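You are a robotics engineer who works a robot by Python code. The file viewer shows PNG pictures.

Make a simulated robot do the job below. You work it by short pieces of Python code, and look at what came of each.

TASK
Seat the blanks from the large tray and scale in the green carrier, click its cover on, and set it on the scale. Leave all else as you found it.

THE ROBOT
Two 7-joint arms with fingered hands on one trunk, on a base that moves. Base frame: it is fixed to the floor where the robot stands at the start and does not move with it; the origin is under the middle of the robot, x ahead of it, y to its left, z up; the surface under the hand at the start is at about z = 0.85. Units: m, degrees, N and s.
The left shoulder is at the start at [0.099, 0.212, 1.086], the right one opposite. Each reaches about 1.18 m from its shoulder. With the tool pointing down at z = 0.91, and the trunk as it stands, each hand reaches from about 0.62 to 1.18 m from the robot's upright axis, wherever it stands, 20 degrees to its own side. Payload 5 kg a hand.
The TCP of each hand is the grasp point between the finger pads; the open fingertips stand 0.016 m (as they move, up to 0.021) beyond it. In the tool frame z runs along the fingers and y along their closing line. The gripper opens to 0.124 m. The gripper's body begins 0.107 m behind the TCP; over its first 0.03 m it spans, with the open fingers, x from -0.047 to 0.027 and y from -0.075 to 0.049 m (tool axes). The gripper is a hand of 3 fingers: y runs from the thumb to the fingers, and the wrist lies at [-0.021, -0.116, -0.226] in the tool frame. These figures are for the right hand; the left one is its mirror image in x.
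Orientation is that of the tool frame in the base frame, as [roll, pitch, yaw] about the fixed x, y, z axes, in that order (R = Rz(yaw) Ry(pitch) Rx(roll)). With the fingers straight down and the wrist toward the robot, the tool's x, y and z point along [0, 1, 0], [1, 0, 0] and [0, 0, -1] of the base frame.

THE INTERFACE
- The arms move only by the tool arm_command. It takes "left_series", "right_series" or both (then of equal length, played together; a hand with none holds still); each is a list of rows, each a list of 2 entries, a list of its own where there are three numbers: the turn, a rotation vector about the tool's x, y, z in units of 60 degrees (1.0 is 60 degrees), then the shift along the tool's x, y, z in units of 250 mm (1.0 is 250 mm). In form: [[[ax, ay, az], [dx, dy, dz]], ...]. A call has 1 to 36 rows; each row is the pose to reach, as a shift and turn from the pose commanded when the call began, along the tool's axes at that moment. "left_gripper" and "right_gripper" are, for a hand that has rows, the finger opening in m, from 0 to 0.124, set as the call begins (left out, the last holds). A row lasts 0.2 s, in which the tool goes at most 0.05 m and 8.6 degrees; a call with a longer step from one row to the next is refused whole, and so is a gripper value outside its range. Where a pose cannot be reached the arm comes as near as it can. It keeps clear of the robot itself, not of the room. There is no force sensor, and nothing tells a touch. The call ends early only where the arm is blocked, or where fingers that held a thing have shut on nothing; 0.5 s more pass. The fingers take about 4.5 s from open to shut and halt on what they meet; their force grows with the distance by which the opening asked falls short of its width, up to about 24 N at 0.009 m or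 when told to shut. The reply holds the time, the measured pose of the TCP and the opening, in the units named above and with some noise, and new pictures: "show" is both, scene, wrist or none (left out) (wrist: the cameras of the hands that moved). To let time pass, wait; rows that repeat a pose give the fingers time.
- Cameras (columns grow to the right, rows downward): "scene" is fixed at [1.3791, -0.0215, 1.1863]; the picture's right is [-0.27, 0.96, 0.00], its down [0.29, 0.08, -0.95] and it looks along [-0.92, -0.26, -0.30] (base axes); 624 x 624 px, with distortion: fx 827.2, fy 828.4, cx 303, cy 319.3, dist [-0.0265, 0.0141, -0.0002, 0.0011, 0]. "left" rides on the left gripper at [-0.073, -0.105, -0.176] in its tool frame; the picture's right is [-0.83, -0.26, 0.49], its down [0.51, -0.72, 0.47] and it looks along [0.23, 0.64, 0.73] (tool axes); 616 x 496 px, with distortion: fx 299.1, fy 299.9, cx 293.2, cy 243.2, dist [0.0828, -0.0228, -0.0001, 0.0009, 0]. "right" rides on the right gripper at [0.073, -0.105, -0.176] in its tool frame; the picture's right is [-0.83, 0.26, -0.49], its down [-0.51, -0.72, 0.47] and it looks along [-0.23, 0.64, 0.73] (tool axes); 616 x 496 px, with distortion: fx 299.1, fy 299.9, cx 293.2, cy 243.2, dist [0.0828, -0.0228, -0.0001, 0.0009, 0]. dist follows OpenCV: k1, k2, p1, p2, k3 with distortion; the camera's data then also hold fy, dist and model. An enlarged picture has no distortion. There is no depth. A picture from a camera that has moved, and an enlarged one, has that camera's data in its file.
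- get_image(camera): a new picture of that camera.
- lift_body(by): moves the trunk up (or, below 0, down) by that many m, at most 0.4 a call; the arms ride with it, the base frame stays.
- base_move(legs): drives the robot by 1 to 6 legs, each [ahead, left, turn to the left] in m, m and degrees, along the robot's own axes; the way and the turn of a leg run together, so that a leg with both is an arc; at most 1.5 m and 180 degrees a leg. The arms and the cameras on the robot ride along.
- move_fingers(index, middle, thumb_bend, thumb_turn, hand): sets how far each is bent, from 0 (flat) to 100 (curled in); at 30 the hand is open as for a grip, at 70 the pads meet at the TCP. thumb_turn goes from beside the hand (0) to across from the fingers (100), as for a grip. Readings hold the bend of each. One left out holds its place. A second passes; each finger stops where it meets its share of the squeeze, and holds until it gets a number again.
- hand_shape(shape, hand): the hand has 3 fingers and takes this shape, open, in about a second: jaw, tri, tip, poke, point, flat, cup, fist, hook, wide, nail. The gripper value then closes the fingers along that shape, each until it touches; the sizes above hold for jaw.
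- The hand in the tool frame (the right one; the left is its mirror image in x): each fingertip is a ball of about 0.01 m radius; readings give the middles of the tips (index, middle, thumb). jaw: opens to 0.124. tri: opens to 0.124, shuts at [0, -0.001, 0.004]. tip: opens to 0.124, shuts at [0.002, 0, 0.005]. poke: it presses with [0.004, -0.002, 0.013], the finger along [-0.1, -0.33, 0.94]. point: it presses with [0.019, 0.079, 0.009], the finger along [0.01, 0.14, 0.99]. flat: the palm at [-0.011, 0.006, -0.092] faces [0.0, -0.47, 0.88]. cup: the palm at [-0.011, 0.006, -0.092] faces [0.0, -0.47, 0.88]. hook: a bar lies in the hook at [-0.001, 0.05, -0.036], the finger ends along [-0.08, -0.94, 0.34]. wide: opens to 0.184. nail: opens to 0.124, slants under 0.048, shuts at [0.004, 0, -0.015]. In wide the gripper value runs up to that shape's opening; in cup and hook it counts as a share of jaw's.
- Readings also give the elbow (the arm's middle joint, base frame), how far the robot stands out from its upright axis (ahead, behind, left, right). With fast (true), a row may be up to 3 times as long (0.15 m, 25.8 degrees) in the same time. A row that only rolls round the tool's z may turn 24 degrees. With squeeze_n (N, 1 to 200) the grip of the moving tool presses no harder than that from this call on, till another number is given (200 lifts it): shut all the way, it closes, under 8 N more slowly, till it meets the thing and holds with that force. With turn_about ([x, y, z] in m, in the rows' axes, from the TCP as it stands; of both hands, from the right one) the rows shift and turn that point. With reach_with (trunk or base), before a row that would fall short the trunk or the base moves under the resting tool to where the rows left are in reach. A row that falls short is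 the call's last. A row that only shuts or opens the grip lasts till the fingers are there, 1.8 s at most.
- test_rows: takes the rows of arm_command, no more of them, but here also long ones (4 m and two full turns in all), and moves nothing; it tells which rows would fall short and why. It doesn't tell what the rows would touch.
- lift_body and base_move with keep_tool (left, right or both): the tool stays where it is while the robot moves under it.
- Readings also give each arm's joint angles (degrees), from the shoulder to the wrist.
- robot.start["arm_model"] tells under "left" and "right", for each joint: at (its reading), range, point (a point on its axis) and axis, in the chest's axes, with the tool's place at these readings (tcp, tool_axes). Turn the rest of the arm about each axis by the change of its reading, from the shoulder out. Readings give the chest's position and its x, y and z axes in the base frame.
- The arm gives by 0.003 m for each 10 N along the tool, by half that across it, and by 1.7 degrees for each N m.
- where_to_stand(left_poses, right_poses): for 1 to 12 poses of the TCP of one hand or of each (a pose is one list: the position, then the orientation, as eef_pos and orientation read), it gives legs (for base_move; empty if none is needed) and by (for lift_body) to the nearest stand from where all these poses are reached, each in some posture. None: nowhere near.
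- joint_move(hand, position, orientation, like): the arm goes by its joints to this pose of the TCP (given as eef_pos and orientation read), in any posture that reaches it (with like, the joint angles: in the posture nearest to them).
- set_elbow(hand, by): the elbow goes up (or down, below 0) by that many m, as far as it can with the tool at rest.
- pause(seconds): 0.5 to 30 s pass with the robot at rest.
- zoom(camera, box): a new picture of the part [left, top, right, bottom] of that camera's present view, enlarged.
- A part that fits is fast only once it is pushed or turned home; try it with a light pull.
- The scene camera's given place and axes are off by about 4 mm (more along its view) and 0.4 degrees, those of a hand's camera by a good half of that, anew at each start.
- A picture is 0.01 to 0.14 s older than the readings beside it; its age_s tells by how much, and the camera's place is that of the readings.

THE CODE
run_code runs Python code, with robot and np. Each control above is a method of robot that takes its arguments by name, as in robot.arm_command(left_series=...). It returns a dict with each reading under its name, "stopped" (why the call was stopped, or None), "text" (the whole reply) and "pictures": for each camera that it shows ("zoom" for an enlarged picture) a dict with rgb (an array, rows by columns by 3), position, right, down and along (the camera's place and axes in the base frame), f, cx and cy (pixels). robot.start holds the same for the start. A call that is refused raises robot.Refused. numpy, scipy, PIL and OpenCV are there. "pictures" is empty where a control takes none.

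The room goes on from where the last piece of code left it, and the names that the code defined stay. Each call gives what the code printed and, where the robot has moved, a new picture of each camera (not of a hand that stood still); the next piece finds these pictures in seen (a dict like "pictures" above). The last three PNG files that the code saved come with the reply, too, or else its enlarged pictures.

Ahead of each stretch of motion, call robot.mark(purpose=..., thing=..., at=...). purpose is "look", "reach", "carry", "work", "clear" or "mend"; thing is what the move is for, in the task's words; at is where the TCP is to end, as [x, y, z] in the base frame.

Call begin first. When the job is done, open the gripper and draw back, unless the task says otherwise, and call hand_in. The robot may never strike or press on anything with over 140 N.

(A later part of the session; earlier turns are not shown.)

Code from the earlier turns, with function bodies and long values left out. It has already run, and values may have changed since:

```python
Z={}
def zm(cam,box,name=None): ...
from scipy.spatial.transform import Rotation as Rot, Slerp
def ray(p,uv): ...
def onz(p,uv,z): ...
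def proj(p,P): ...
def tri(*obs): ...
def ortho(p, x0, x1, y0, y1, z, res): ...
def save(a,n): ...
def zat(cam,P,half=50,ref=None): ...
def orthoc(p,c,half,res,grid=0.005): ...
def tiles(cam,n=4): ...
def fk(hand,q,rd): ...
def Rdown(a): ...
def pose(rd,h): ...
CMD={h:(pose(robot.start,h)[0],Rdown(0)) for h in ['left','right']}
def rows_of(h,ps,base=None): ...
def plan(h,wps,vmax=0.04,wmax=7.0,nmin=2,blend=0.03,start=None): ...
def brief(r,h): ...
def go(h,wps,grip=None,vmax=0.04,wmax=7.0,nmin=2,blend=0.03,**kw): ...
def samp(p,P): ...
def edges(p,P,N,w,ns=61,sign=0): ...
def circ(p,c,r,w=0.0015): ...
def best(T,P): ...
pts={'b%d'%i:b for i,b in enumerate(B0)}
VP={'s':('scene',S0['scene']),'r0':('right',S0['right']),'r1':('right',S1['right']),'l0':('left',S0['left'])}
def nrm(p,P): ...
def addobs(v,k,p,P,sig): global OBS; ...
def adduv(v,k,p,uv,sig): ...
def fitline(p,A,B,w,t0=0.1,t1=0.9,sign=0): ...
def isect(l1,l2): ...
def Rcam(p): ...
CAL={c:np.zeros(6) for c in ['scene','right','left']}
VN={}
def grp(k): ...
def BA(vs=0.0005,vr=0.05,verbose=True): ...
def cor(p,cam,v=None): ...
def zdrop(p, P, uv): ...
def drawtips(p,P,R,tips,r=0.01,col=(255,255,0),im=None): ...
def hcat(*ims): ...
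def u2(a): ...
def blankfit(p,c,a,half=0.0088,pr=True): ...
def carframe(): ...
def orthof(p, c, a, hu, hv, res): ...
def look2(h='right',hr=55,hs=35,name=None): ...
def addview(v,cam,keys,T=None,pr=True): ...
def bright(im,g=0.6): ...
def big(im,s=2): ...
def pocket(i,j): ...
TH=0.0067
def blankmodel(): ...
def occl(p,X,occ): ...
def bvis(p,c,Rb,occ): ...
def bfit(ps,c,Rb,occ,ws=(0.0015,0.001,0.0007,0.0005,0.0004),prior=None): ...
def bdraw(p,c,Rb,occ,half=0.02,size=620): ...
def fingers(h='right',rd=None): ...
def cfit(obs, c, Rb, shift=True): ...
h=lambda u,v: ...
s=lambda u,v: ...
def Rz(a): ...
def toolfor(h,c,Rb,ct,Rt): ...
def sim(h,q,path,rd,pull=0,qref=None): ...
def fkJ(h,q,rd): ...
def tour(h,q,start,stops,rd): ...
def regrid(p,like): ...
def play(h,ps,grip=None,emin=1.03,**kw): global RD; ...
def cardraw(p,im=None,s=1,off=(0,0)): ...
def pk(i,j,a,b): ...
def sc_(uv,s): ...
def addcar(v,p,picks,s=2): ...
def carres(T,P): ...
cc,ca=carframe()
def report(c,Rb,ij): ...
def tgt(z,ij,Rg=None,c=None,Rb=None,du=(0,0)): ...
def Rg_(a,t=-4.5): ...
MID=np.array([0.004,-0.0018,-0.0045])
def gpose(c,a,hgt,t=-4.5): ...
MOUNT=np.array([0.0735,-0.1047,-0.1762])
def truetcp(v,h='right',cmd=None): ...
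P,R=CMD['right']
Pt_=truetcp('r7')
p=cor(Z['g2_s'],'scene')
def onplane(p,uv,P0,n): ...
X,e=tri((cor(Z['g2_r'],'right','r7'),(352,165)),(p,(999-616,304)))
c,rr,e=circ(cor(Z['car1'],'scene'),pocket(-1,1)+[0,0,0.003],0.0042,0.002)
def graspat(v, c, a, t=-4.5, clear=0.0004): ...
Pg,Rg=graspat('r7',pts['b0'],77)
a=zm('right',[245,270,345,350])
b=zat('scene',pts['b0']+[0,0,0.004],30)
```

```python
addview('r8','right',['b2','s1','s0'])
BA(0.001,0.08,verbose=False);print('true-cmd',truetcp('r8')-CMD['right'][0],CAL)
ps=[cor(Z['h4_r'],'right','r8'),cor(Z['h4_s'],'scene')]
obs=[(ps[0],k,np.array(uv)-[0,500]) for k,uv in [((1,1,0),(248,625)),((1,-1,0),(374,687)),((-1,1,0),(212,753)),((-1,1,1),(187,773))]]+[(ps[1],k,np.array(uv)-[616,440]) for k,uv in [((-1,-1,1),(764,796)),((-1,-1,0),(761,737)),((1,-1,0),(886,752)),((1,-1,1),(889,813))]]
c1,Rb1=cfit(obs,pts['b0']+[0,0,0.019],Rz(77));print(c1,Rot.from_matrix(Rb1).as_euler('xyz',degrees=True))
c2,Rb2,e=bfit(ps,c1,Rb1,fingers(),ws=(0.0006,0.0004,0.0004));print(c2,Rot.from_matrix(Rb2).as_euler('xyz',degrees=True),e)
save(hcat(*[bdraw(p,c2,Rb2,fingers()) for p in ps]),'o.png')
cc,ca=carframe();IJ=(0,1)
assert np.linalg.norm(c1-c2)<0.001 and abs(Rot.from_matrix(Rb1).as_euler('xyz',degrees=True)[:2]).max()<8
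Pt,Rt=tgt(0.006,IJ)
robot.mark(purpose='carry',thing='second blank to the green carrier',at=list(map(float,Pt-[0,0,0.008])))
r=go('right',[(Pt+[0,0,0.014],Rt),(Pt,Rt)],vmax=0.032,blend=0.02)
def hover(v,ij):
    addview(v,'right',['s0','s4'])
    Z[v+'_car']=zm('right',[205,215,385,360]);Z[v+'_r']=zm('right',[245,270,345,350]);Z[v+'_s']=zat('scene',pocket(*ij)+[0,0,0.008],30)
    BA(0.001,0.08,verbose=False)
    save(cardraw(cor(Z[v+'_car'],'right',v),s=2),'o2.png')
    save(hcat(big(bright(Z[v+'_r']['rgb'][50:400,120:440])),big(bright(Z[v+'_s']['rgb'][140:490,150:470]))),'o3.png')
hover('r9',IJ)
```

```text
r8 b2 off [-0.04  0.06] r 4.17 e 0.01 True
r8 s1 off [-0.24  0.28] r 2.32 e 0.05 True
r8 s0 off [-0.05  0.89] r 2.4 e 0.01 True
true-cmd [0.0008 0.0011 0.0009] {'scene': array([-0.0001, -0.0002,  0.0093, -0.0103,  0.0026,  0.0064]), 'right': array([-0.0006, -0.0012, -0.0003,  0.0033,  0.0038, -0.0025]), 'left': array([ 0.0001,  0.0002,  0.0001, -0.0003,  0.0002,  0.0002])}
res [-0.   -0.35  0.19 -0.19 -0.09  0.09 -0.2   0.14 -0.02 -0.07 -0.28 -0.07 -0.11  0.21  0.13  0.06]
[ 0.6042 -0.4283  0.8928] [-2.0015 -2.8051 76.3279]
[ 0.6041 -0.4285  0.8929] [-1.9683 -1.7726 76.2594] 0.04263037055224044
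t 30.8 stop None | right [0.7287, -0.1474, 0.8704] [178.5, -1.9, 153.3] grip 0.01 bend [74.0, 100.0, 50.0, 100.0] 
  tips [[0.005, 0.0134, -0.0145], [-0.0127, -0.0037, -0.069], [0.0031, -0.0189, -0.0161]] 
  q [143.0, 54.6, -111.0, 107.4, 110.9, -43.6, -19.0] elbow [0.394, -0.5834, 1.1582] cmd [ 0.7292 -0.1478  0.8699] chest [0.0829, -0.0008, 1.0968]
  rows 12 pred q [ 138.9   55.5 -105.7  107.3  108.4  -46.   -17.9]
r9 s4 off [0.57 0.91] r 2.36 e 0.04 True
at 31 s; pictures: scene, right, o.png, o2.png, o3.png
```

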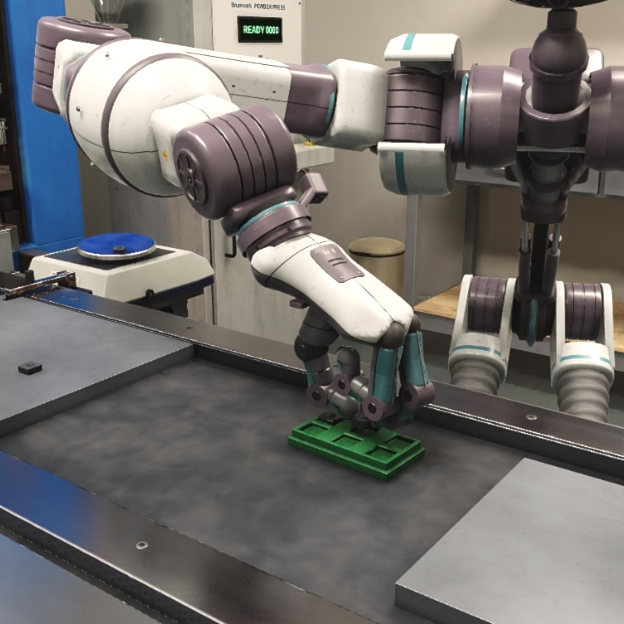

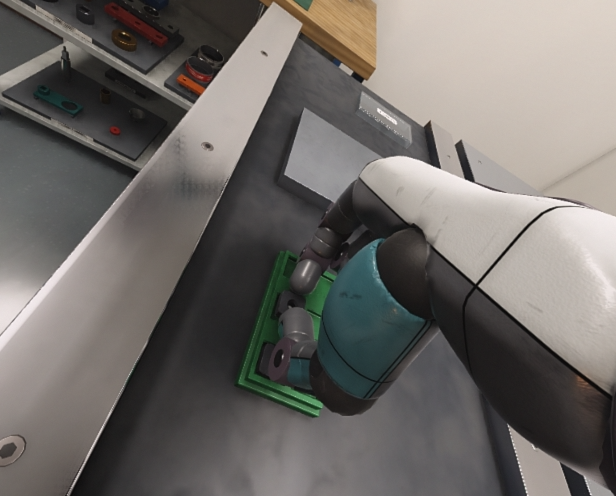

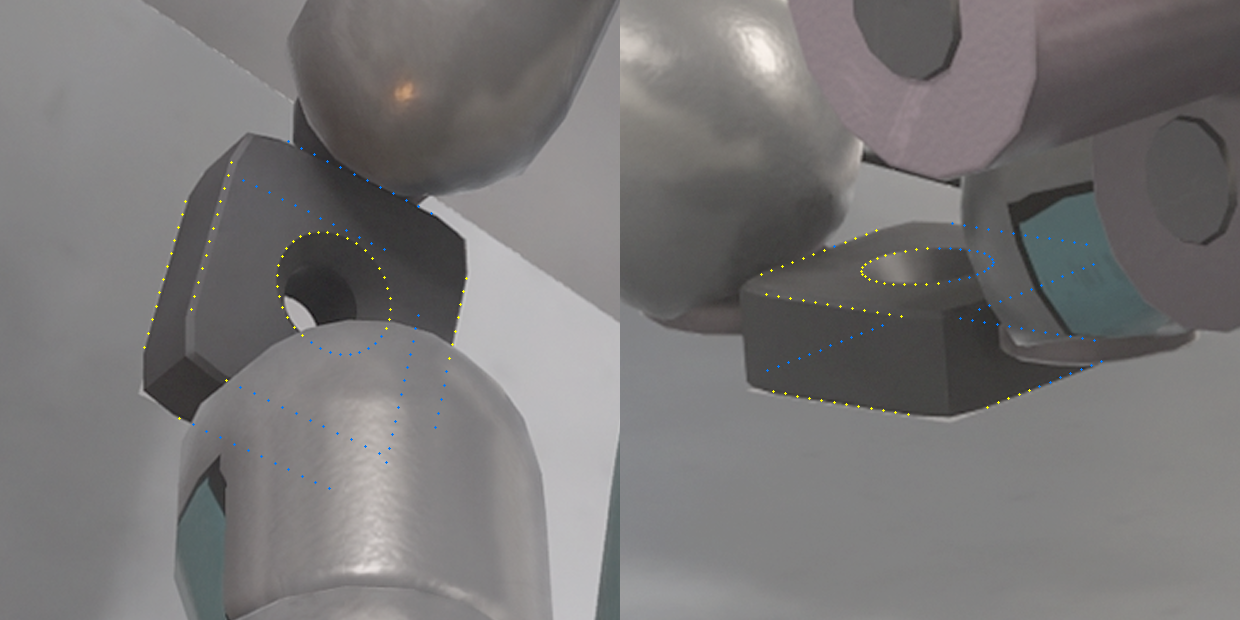

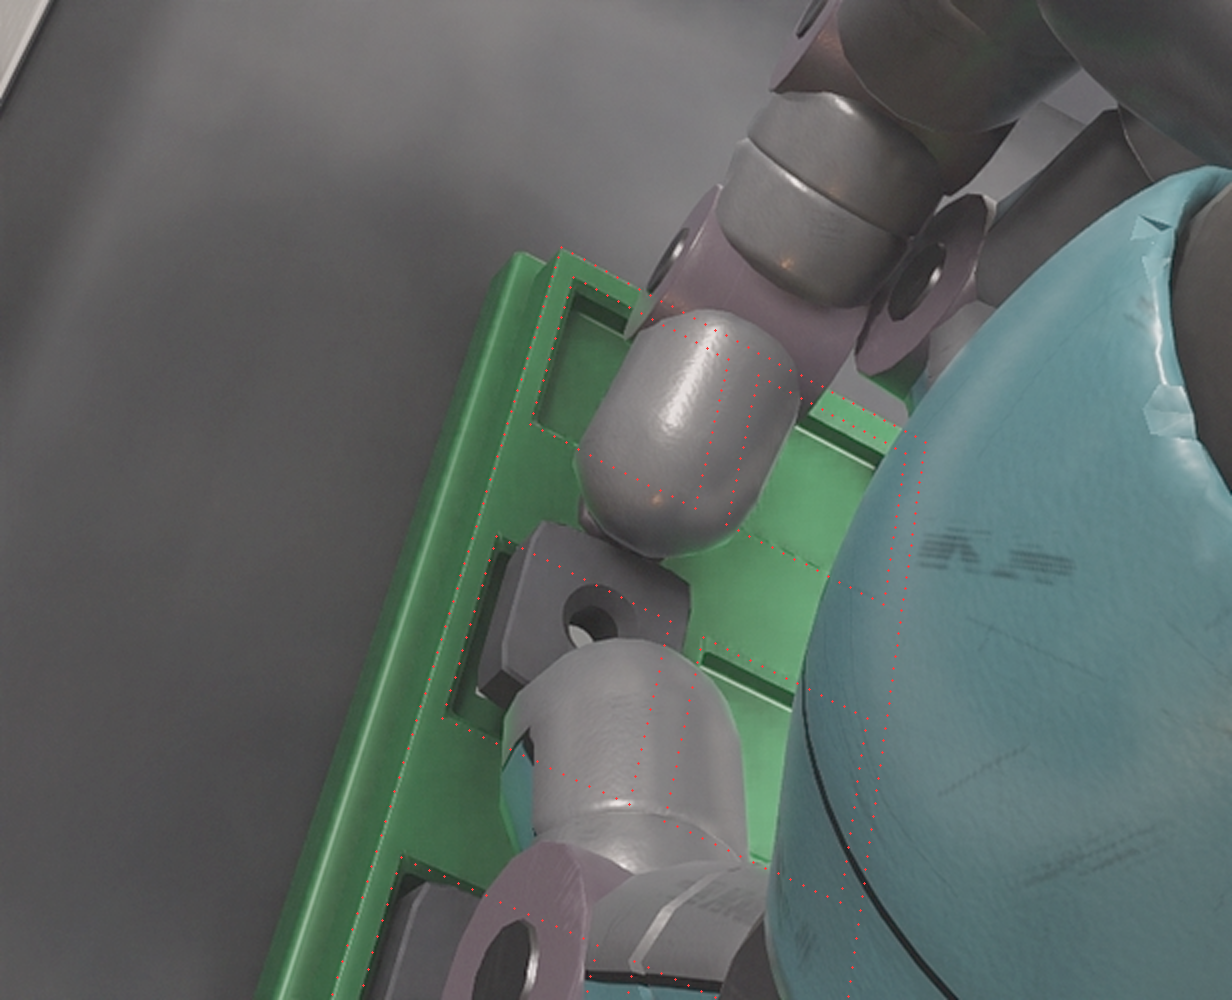

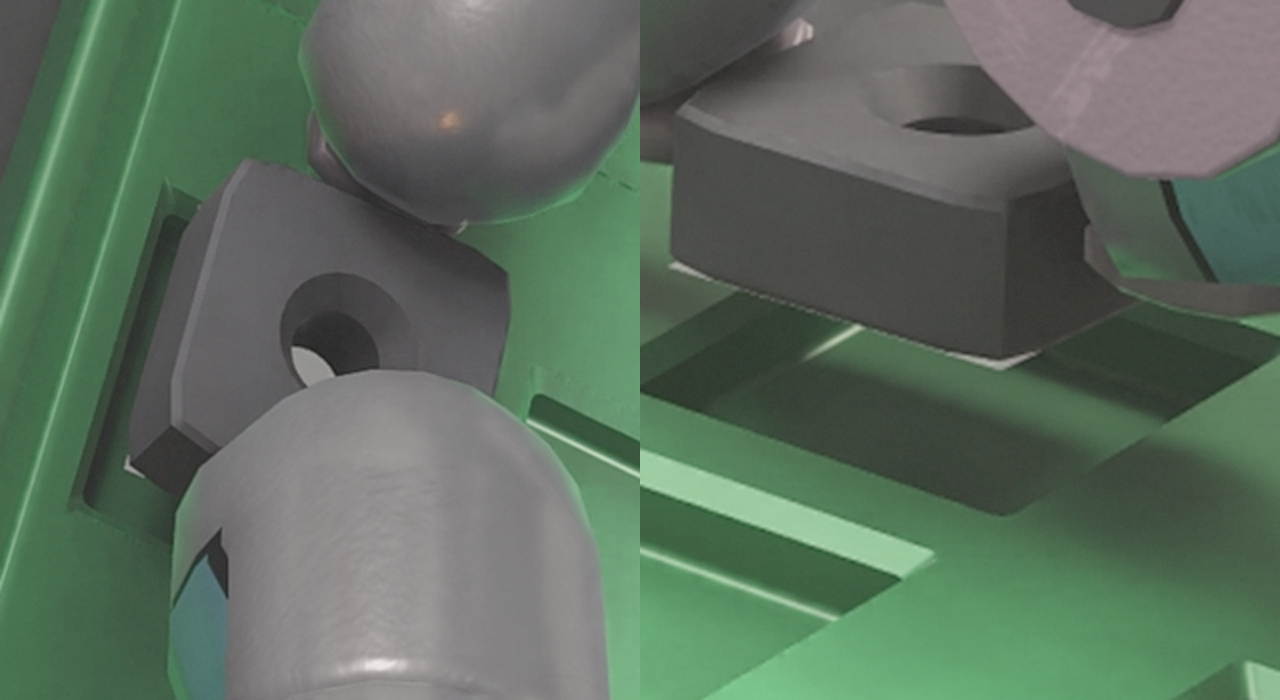

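```python
def hoverfit(v,ij,hp,sp,cp=None):
    global c1,Rb1,ps
    if cp: addcar(v,Z[v+'_car'],cp);BA(0.001,0.08,verbose=False)
    ps=[cor(Z[v+'_r'],'right',v),cor(Z[v+'_s'],'scene')]
    obs=[(ps[0],k,sc_(uv,2)+[120,50]) for k,uv in hp]+[(ps[1],k,sc_(np.array(uv)-[640,0],2)+SOFF) for k,uv in sp]
    cc,ca=carframe()
    c1,Rb1=cfit(obs,pocket(*ij)+[0,0,0.013],Rz(ca));report(c1,Rb1,ij)
    c2,Rb2,e=bfit(ps,c1,Rb1,fingers(),ws=(0.0006,0.0004,0.0004));report(c2,Rb2,ij)
    assert np.linalg.norm(c1-c2)<0.0008
    c1=(c1+c2)/2;Rb1=Rot.from_matrix([Rb1,Rb2]).mean().as_matrix()
SOFF=np.array([150,140])
def lower(ij,name,zend=-0.0012):
    ps2=[tgt(z,ij) for z in [0.0035,0.0006,zend]]
    robot.mark(purpose='carry',thing=name+' into its pocket',at=list(map(float,ps2[-1][0])))
    play('right',ps2)
    a=zm('right',[245,270,345,350]);b=zat('scene',pocket(*ij)+[0,0,0.005],30)
    save(hcat(bright(a['rgb']),bright(b['rgb'][60:560])),'o.png')
hoverfit('r9',IJ,[((1,1,0),(245,160)),((1,-1,0),(508,272)),((-1,1,0),(173,426)),((-1,1,1),(130,464))],[((-1,-1,0),(677,112)),((-1,-1,1),(674,263)),((1,-1,0),(1004,209)),((1,-1,1),(1001,363))],
 [((.05,.026),(561,249)),(pk(0,1,-1,1),(445,718)),(pk(0,1,1,1),(498,533)),(pk(0,-1,1,1),(703,637)),(pk(-1,1,1,1),(402,856))])
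lower(IJ,'second blank')
```

```text
res [ 0.06 -0.16  0.22  0.11 -0.1  -0.   -0.14  0.15 -0.08  0.13 -0.15 -0.18  0.22  0.2   0.12 -0.15]
bottom centre vs pocket (u,v,z) mm [-0.33  0.85  4.61] rpy [-3.9 -1.5  0.6] in tool [ 6.7 -2.1 -7.8]
bottom centre vs pocket (u,v,z) mm [-0.39  1.01  4.68] rpy [-2.9 -0.9  0.4] in tool [ 6.8 -2.1 -7.9]
t 31.6 stop None | right [0.7304, -0.1481, 0.8641] [179.6, -5.1, 152.4] grip 0.01 bend [74.0, 100.0, 50.0, 100.0] 
  tips [[0.005, 0.0134, -0.0145], [-0.0127, -0.0037, -0.069], [0.0031, -0.0189, -0.0161]] 
  q [141.8, 53.7, -110.3, 105.2, 113.7, -45.7, -19.5] elbow [0.4008, -0.5769, 1.1566] cmd [ 0.7301 -0.1479  0.8637] chest [0.083, -0.0009, 1.0968]
  rows 3 pred q [ 141.9   53.5 -110.6  105.1  114.2  -45.7  -19.9]
at 32 s; pictures: scene, right, o.png
```

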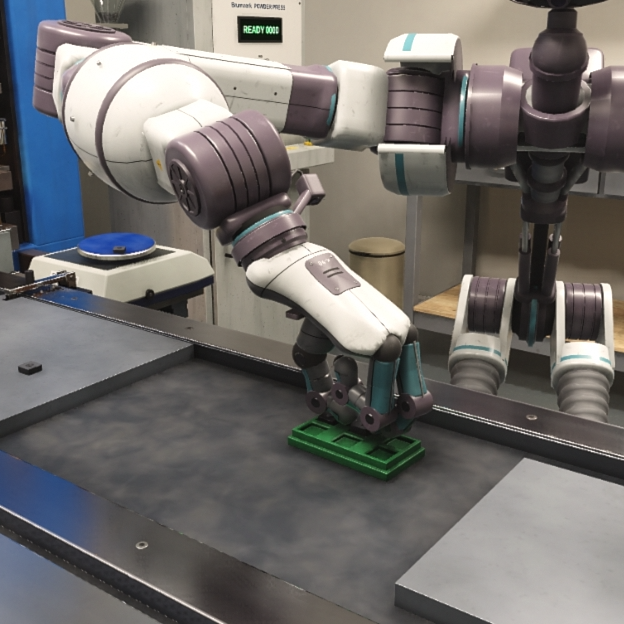

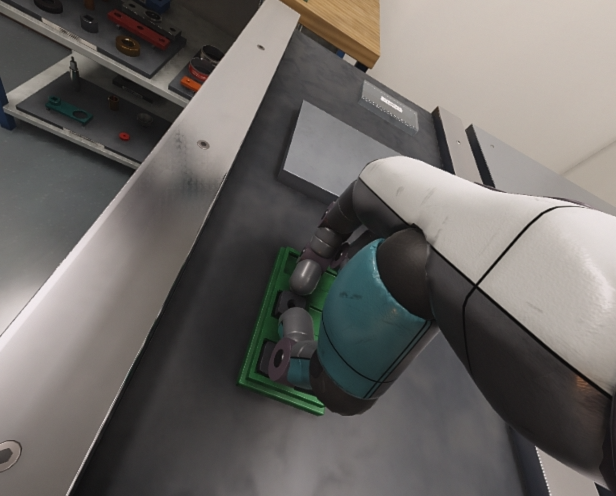

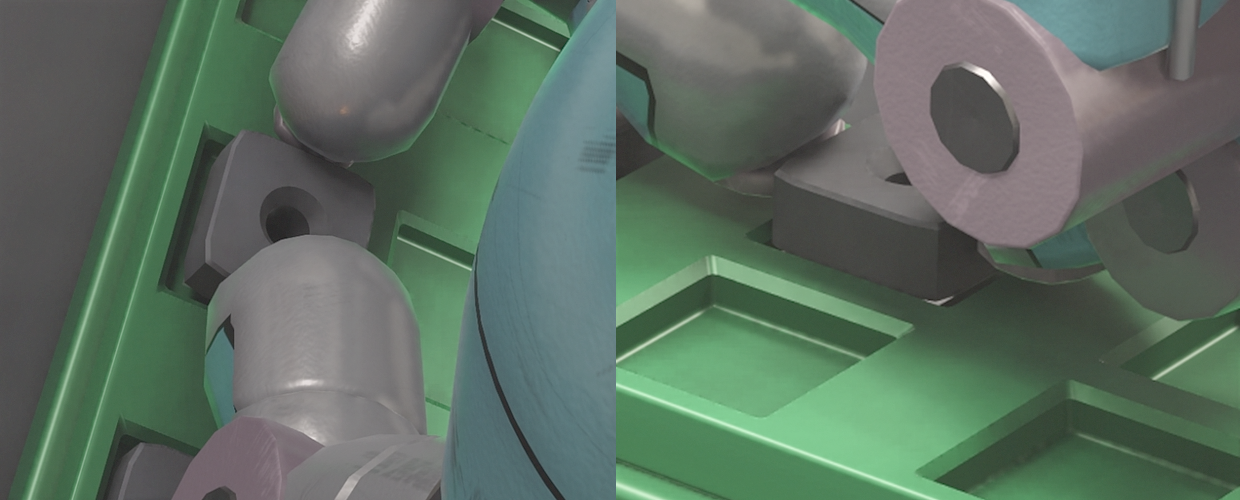

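```python
def autocar(v,p):
    # find pocket corners from the dark wall / chamfer lines and the top's outline by template-free line fits
    q=cor(p,'right',v);cc,ca=carframe();U,V=u2(ca),u2(ca+90)
    return q
hover('r10',IJ)
save(hcat(big(bright(Z['r10_r']['rgb'][50:400,120:440])),big(bright(Z['r10_s']['rgb'][140:490,150:470]))),'o3.png')
```

```text
r10 s4 off [ 1.23 -0.08] r 2.37 e 0.04 True
at 32 s; pictures: o2.png, o3.png
```

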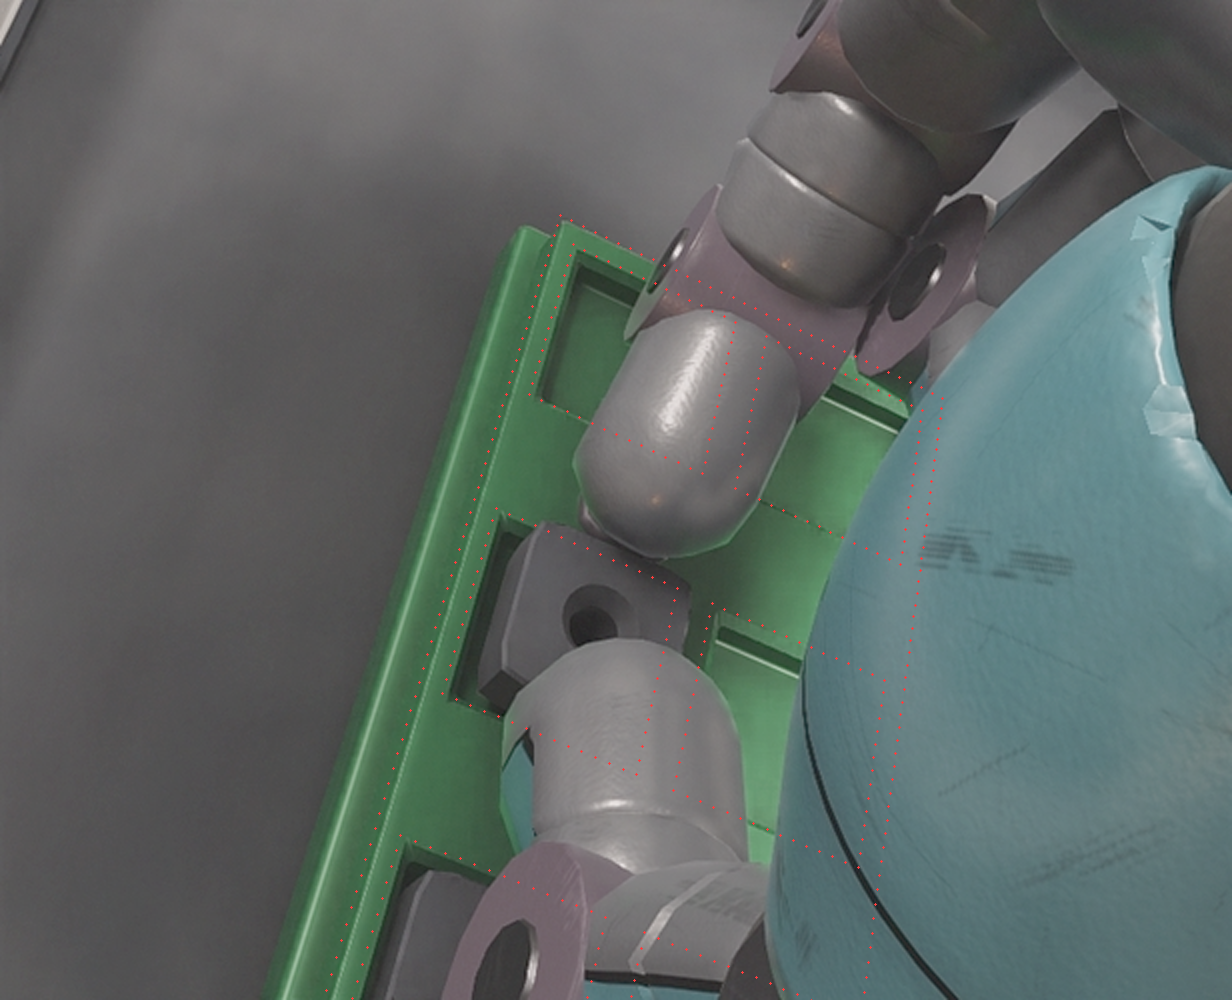

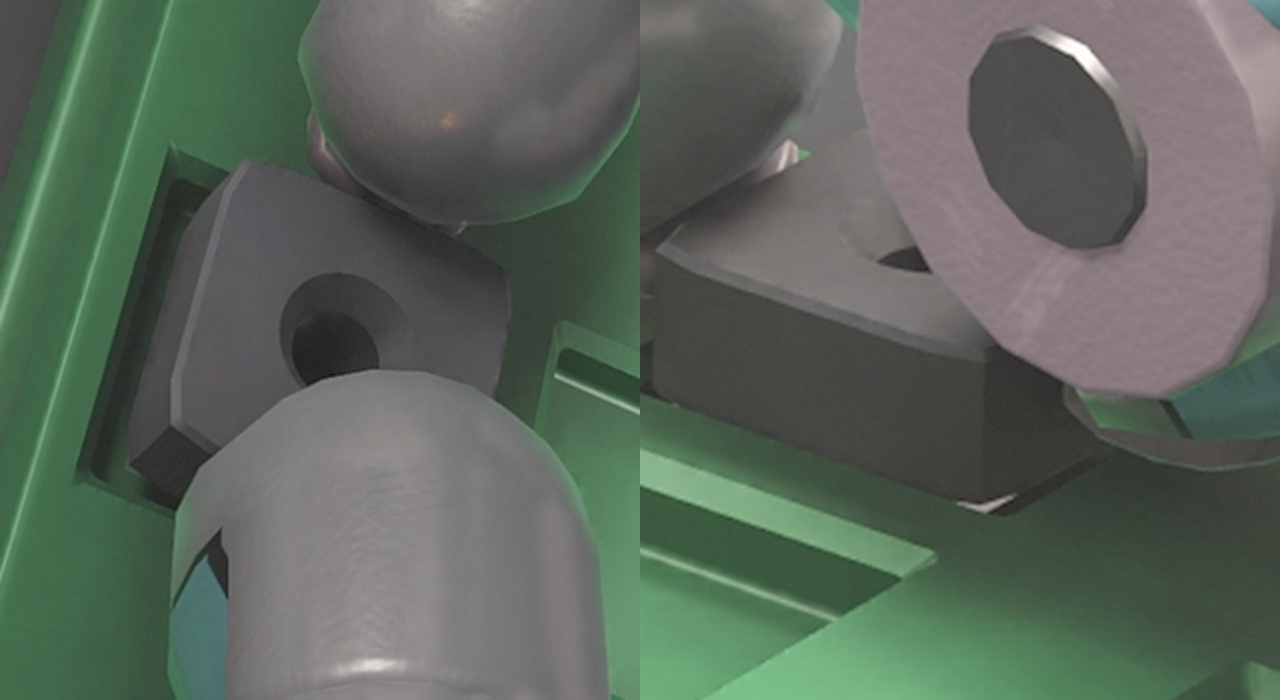

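```python
def hoverfit(v,ij,hp,sp,cp=None,z0=0.013):
    global c1,Rb1,ps
    if cp: addcar(v,Z[v+'_car'],cp);BA(0.001,0.08,verbose=False)
    ps=[cor(Z[v+'_r'],'right',v),cor(Z[v+'_s'],'scene')]
    obs=[(ps[0],k,sc_(uv,2)+[120,50]) for k,uv in hp]+[(ps[1],k,sc_(np.array(uv)-[640,0],2)+SOFF) for k,uv in sp]
    cc,ca=carframe()
    c1,Rb1=cfit(obs,pocket(*ij)+[0,0,z0],Rz(ca));report(c1,Rb1,ij)
    c2,Rb2,e=bfit(ps,c1,Rb1,fingers(),ws=(0.0006,0.0004,0.0004));report(c2,Rb2,ij)
    assert np.linalg.norm(c1-c2)<0.0008
    c1=(c1+c2)/2;Rb1=Rot.from_matrix([Rb1,Rb2]).mean().as_matrix()
hoverfit('r10',IJ,[((1,1,0),(245,160)),((1,-1,0),(508,272)),((-1,1,0),(173,426)),((-1,1,1),(130,464))],[((-1,-1,0),(658,254)),((-1,-1,1),(654,400)),((1,-1,0),(985,361)),((1,-1,1),(982,506))],
 [((.05,.026),(564,220)),(pk(0,1,-1,1),(449,700)),(pk(0,1,1,1),(501,514)),(pk(0,-1,1,1),(717,613)),(pk(-1,1,1,1),(405,842))],z0=0.006)
```

```text
res [ 0.02 -0.18  0.18 -0.   -0.09  0.02 -0.11  0.15 -0.14  0.08 -0.04 -0.16  0.07  0.12  0.1  -0.01]
bottom centre vs pocket (u,v,z) mm [ 0.16 -0.86 -0.64] rpy [-0.7 -0.7  0.1] in tool [ 5.8 -2.1 -8.7]
bottom centre vs pocket (u,v,z) mm [-0.01 -0.78 -0.54] rpy [-0.9  0.5 -0.3] in tool [ 5.9 -2.1 -8.8]
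at 32 s; pictures: none, as the robot has not moved
```

```python
P,R=CMD['right'];P=P+u2(ca+90)*0.0008-[0,0,0.0002]
r=play('right',[(P,R)])
def release_next(name,nxt,c,a,via=[]):
    P,R=CMD['right']
    robot.mark(purpose='clear',thing=name+' in its pocket',at=list(map(float,P+[0,0,0.03])))
    play('right',[(P,R)],grip=0.026)
    Pg,Rg=gpose(c,a-3,0.011);Pg=Pg-[0.0005,0.0015,0]
    robot.mark(purpose='reach',thing=nxt,at=list(map(float,Pg-[0,0,0.010])))
    go('right',[(P+[0,0,0.04],R)]+via+[(Pg+[0,0,0.028],Rg),(Pg,Rg)],vmax=0.035,blend=0.03)
    Z['carn']=zm('scene',[280,375,432,515]);save(Z['carn']['rgb'],'o2.png')
release_next('second blank','third blank on the large tray',pts['b2'],71.5)
_=look2(name='g3')
o=addview('r11','right',['b2','b3','b4','s1','s0','s5'])
```

```text
t 32.0 stop None | right [0.7304, -0.1478, 0.8638] [179.6, -5.1, 152.4] grip 0.0101 bend [74.0, 100.0, 50.0, 100.0] 
  tips [[0.005, 0.0134, -0.0145], [-0.0127, -0.0037, -0.069], [0.0031, -0.0189, -0.0161]] 
  q [141.8, 53.7, -110.3, 105.2, 113.7, -45.6, -19.4] elbow [0.4023, -0.5779, 1.1548] cmd [ 0.7293 -0.1475  0.8635] chest [0.0831, -0.0007, 1.0968]
  rows 1 pred q [ 141.7   53.6 -110.2  105.2  113.9  -45.8  -19.7]
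t 33.1 stop None | right [0.7298, -0.1475, 0.8632] [179.6, -5.1, 152.4] grip 0.0257 bend [71.0, 94.0, 50.0, 100.0] 
  tips [[0.0053, 0.0226, -0.0142], [-0.0133, -0.005, -0.0581], [0.0033, -0.0247, -0.017]] 
  q [141.7, 53.7, -110.3, 105.3, 113.6, -45.5, -19.4] elbow [0.4019, -0.5787, 1.1557] cmd [ 0.7293 -0.1475  0.8635] chest [0.0832, -0.0008, 1.0968]
  rows 1 pred q [ 141.7   53.7 -110.2  105.2  113.9  -45.8  -19.7]
t 36.5 stop None | right [0.6811, -0.508, 0.8753] [175.4, -0.3, 158.2] grip 0.0263 bend [71.0, 93.0, 50.0, 100.0] 
  tips [[0.0053, 0.0226, -0.0142], [-0.0129, -0.0045, -0.0568], [0.0033, -0.0247, -0.017]] 
  q [138.1, 80.5, -103.1, 90.2, 129.5, -69.0, -66.3] elbow [0.2138, -0.6791, 1.1015] cmd [ 0.6825 -0.5089  0.8751] chest [0.0826, -0.0005, 1.0973]
  rows 15 pred q [ 140.5   80.4 -105.9   90.3  129.9  -68.5  -66.9]
cam in tool [ 0.0725 -0.1045 -0.1789] fk [ 0.6815 -0.5091  0.8762]
r11 b2 off [ 0.93 -0.07] r 4.13 e 0.02 True
r11 b4 off [-4. -4.] r 2.8 e 0.0 False
r11 s1 off [0.1  0.34] r 2.35 e 0.06 True
r11 s0 off [0.57 1.12] r 2.44 e 0.01 True
at 37 s; pictures: scene, right, o2.png, o.png
```

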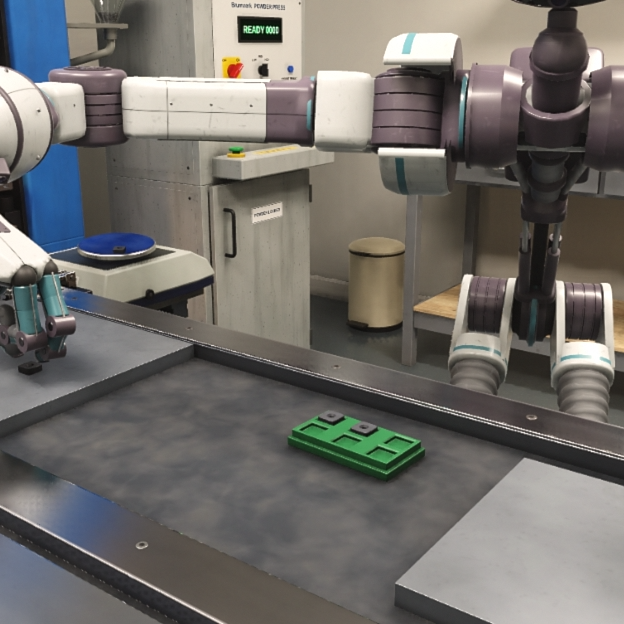

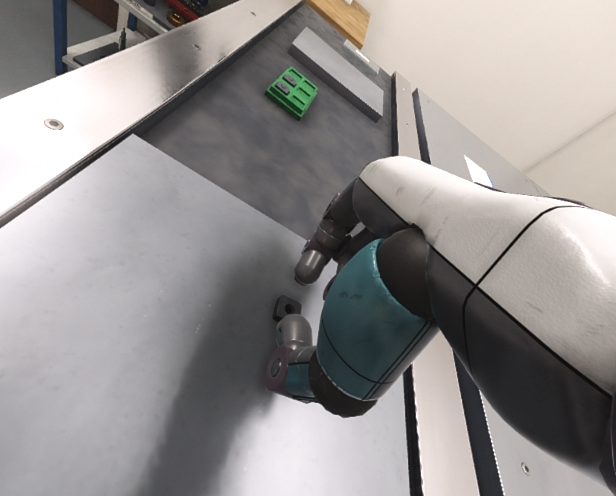

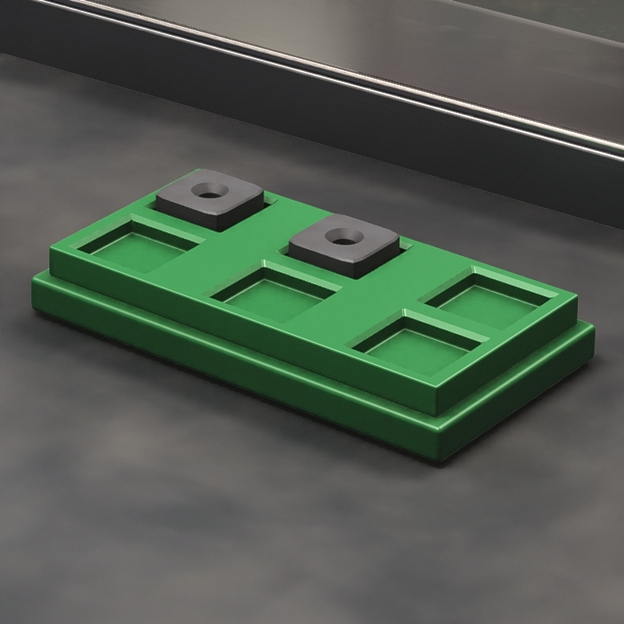

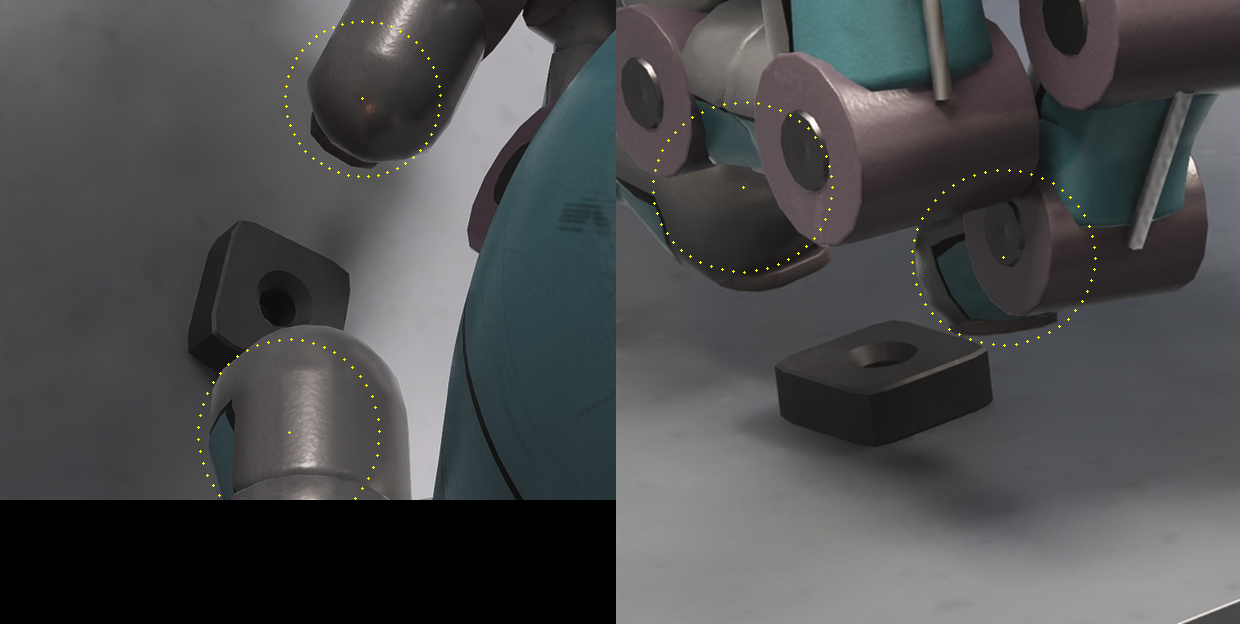

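```python
BA(0.001,0.08,verbose=False)
P,R=CMD['right'];Pt_=truetcp('r11');print('true-cmd',Pt_-P)
X=onplane(cor(Z['g3_s'],'scene'),(752-616,291),Pt_-R[:,0]*0.001,R[:,0]);print('thumb low in tool',R.T@(X-Pt_))
def pick_carry(v,c,a,name,ij,vnext,via=[],clear=0.0004):
    global c1,Rb1
    Pg,Rg=graspat(v,c,a,clear=clear);print('step',Pg-CMD['right'][0])
    robot.mark(purpose='reach',thing=name,at=list(map(float,Pg)))
    play('right',[(Pg+[0,0,z],Rg) for z in [0.007,0.0025,0]])
    r=play('right',[CMD['right']],grip=0,squeeze_n=5)
    save(bright(zm('right',[245,270,345,350])['rgb']),'o.png')
    assert 0.008<r['right_grip_width']<0.015
    c1=np.array(c)-[0,0,0.0008];Rb1=Rz(a)
    Pt,Rt=tgt(0.007,ij)
    robot.mark(purpose='carry',thing=name+' to the green carrier',at=list(map(float,Pt-[0,0,0.008])))
    up=[(Pg+[0,0,z],Rg) for z in [0.004,0.012,0.020]]
    play('right',up+plan('right',via+[(Pt+[0,0,0.016],Rt),(Pt,Rt)],vmax=0.034,blend=0.02,start=up[-1]))
    hover(vnext,ij)
IJ=(1,1)
pick_carry('r11',pts['b2'],71.5,'third blank',IJ,'r12')
```

```text
true-cmd [-0.0004  0.0009  0.0023]
thumb low in tool [-0.001  -0.0186 -0.0045]
step [ 0.0012  0.0001 -0.012 ]
t 37.4 stop None | right [0.6837, -0.5076, 0.8644] [175.5, -0.3, 158.2] grip 0.0263 bend [71.0, 93.0, 50.0, 100.0] 
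  tips [[0.0053, 0.0226, -0.0142], [-0.0129, -0.0045, -0.0568], [0.0033, -0.0247, -0.017]] 
  q [136.7, 80.2, -103.7, 89.8, 129.8, -67.6, -67.5] elbow [0.2152, -0.6762, 1.1039] cmd [ 0.6837 -0.5088  0.8631] chest [0.0821, 0.0004, 1.1017]
  rows 3 pred q [ 137.1   80.2 -103.6   90.   129.7  -67.8  -67.6]
t 39.0 stop None | right [0.6841, -0.5082, 0.8644] [175.5, -0.2, 158.2] grip 0.0102 bend [74.0, 97.0, 50.0, 100.0] 
  tips [[0.0052, 0.0137, -0.0133], [-0.0131, -0.0045, -0.0642], [0.0018, -0.0191, -0.0156]] 
  q [136.7, 80.2, -103.7, 89.9, 129.8, -67.6, -67.5] elbow [0.2152, -0.6762, 1.1039] cmd [ 0.6837 -0.5088  0.8631] chest [0.0818, 0.0007, 1.1018]
  rows 1 pred q [ 136.6   80.2 -103.7   89.8  129.8  -67.5  -68. ]
t 43.1 stop None | right [0.7427, -0.1155, 0.8682] [175.8, 0.0, 152.5] grip 0.0097 bend [74.0, 99.0, 50.0, 100.0] 
  tips [[0.0052, 0.0137, -0.0133], [-0.0133, -0.0037, -0.0682], [0.0018, -0.0191, -0.0156]] 
  q [142.7, 51.9, -111.4, 107.4, 107.5, -38.7, -15.4] elbow [0.4154, -0.5699, 1.1623] cmd [ 0.744  -0.1155  0.8693] chest [0.082, -0.0004, 1.0972]
  rows 18 pred q [ 140.1   52.4 -108.9  107.2  106.   -39.5  -15. ]
r12 s4 off [-0.16  0.86] r 2.35 e 0.05 True
at 43 s; pictures: scene, right, o.png, o2.png, o3.png
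```

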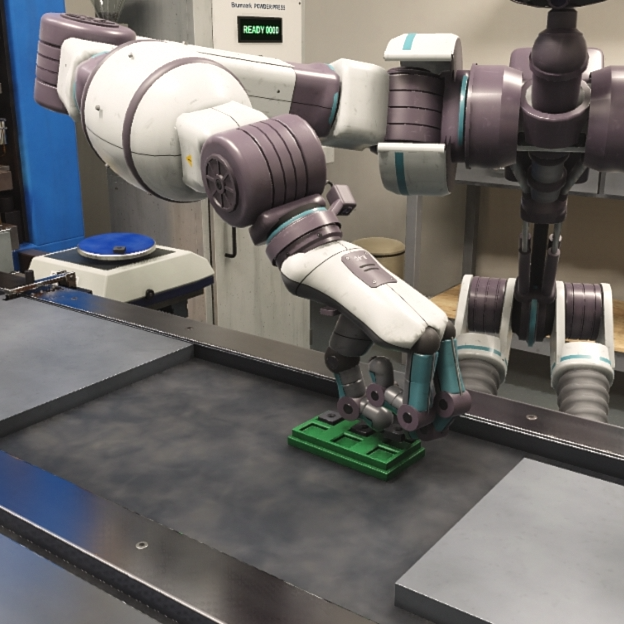

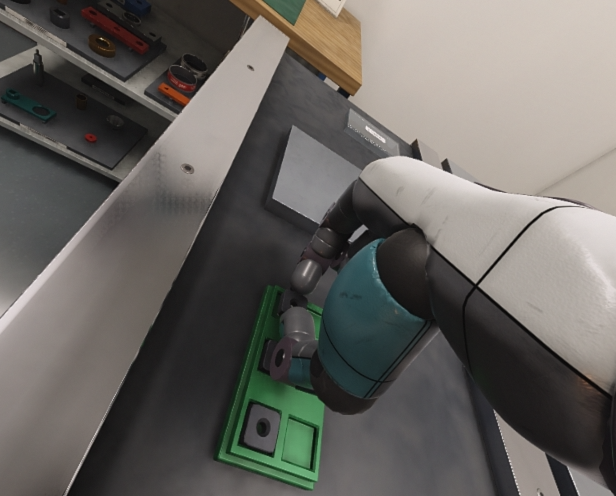

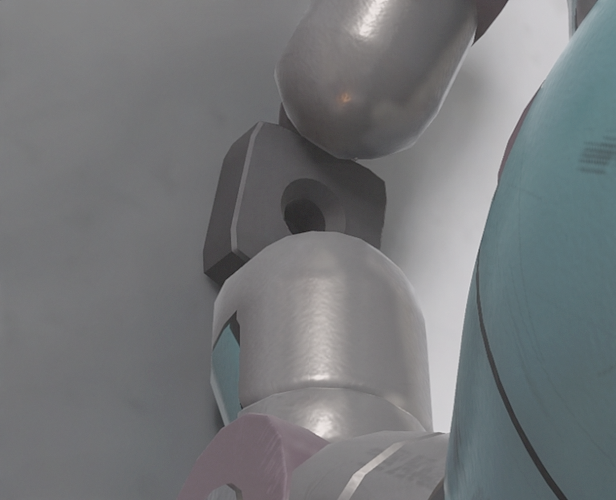

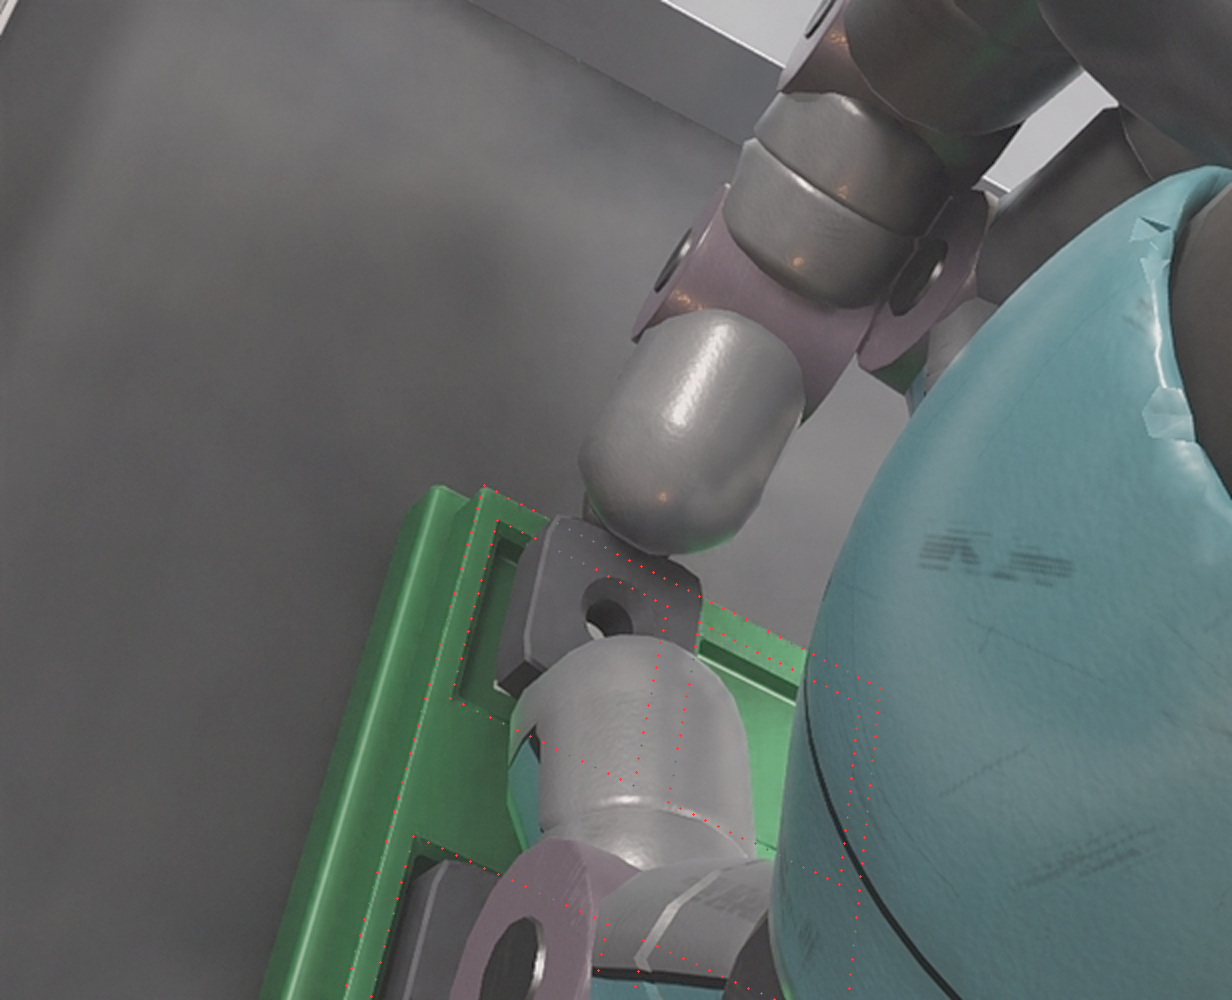

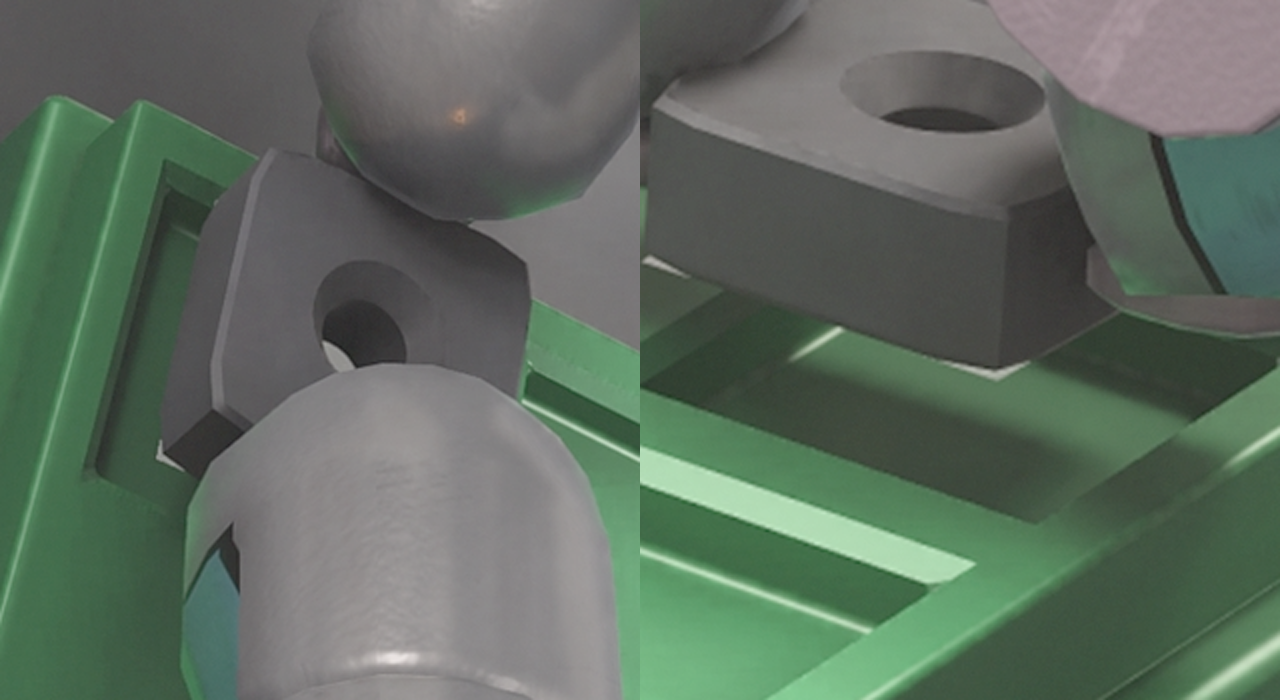

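```python
hoverfit('r12',IJ,[((1,1,0),(270,149)),((1,-1,0),(528,265)),((-1,1,0),(213,408)),((-1,1,1),(163,452))],[((-1,-1,0),(652,108)),((-1,-1,1),(648,256)),((1,-1,0),(1006,219)),((1,-1,1),(999,371))],
 [((.05,.026),(483,487)),(pk(1,1,-1,1),(451,699)),(pk(1,1,1,1),(498,521)),(pk(0,1,1,1),(414,837))])
def lower(ij,name,zend=-0.0012,du=(0,0.0003),keep=0.4):
    cc,ca=carframe();e=Rot.from_matrix(Rz(ca).T@Rb1).as_euler('xyz',degrees=True)
    Rg=Rz(ca)@Rot.from_euler('xyz',[np.clip(e[0]*keep,-1.5,1.5),np.clip(e[1]*keep,-1.5,1.5),0],degrees=True).as_matrix()
    ps2=[tgt(z,ij,Rg,du=du) for z in [0.0032,0.0006,zend]]
    robot.mark(purpose='carry',thing=name+' into its pocket',at=list(map(float,ps2[-1][0])))
    play('right',ps2)
    a=zm('right',[245,270,345,350]);b=zat('scene',pocket(*ij)+[0,0,0.005],30)
    save(hcat(bright(a['rgb']),bright(b['rgb'][60:560])),'o.png')
lower(IJ,'third blank')
```

```text
res [ 0.07 -0.19  0.08 -0.06 -0.01  0.02 -0.16  0.12 -0.03  0.03 -0.18 -0.06  0.09  0.13  0.03 -0.05]
bottom centre vs pocket (u,v,z) mm [-1.34 -0.29  4.68] rpy [-2.7 -0.2  1. ] in tool [ 5.  -1.7 -9. ]
bottom centre vs pocket (u,v,z) mm [-1.39 -0.18  4.74] rpy [-2.2  0.4  1. ] in tool [ 5.1 -1.7 -9.1]
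t 44.1 stop None | right [0.7452, -0.1139, 0.8636] [175.7, -1.5, 151.6] grip 0.0096 bend [74.0, 99.0, 50.0, 100.0] 
  tips [[0.0052, 0.0137, -0.0133], [-0.0133, -0.0037, -0.0682], [0.0018, -0.0191, -0.0156]] 
  q [141.9, 51.6, -111.8, 106.7, 108.2, -38.1, -14.9] elbow [0.4133, -0.5648, 1.1637] cmd [ 0.744  -0.1141  0.8632] chest [0.0823, 0.0008, 1.0999]
  rows 3 pred q [ 142.    51.7 -111.5  106.8  108.2  -38.3  -14.7]
at 44 s; pictures: scene, right, o.png
```

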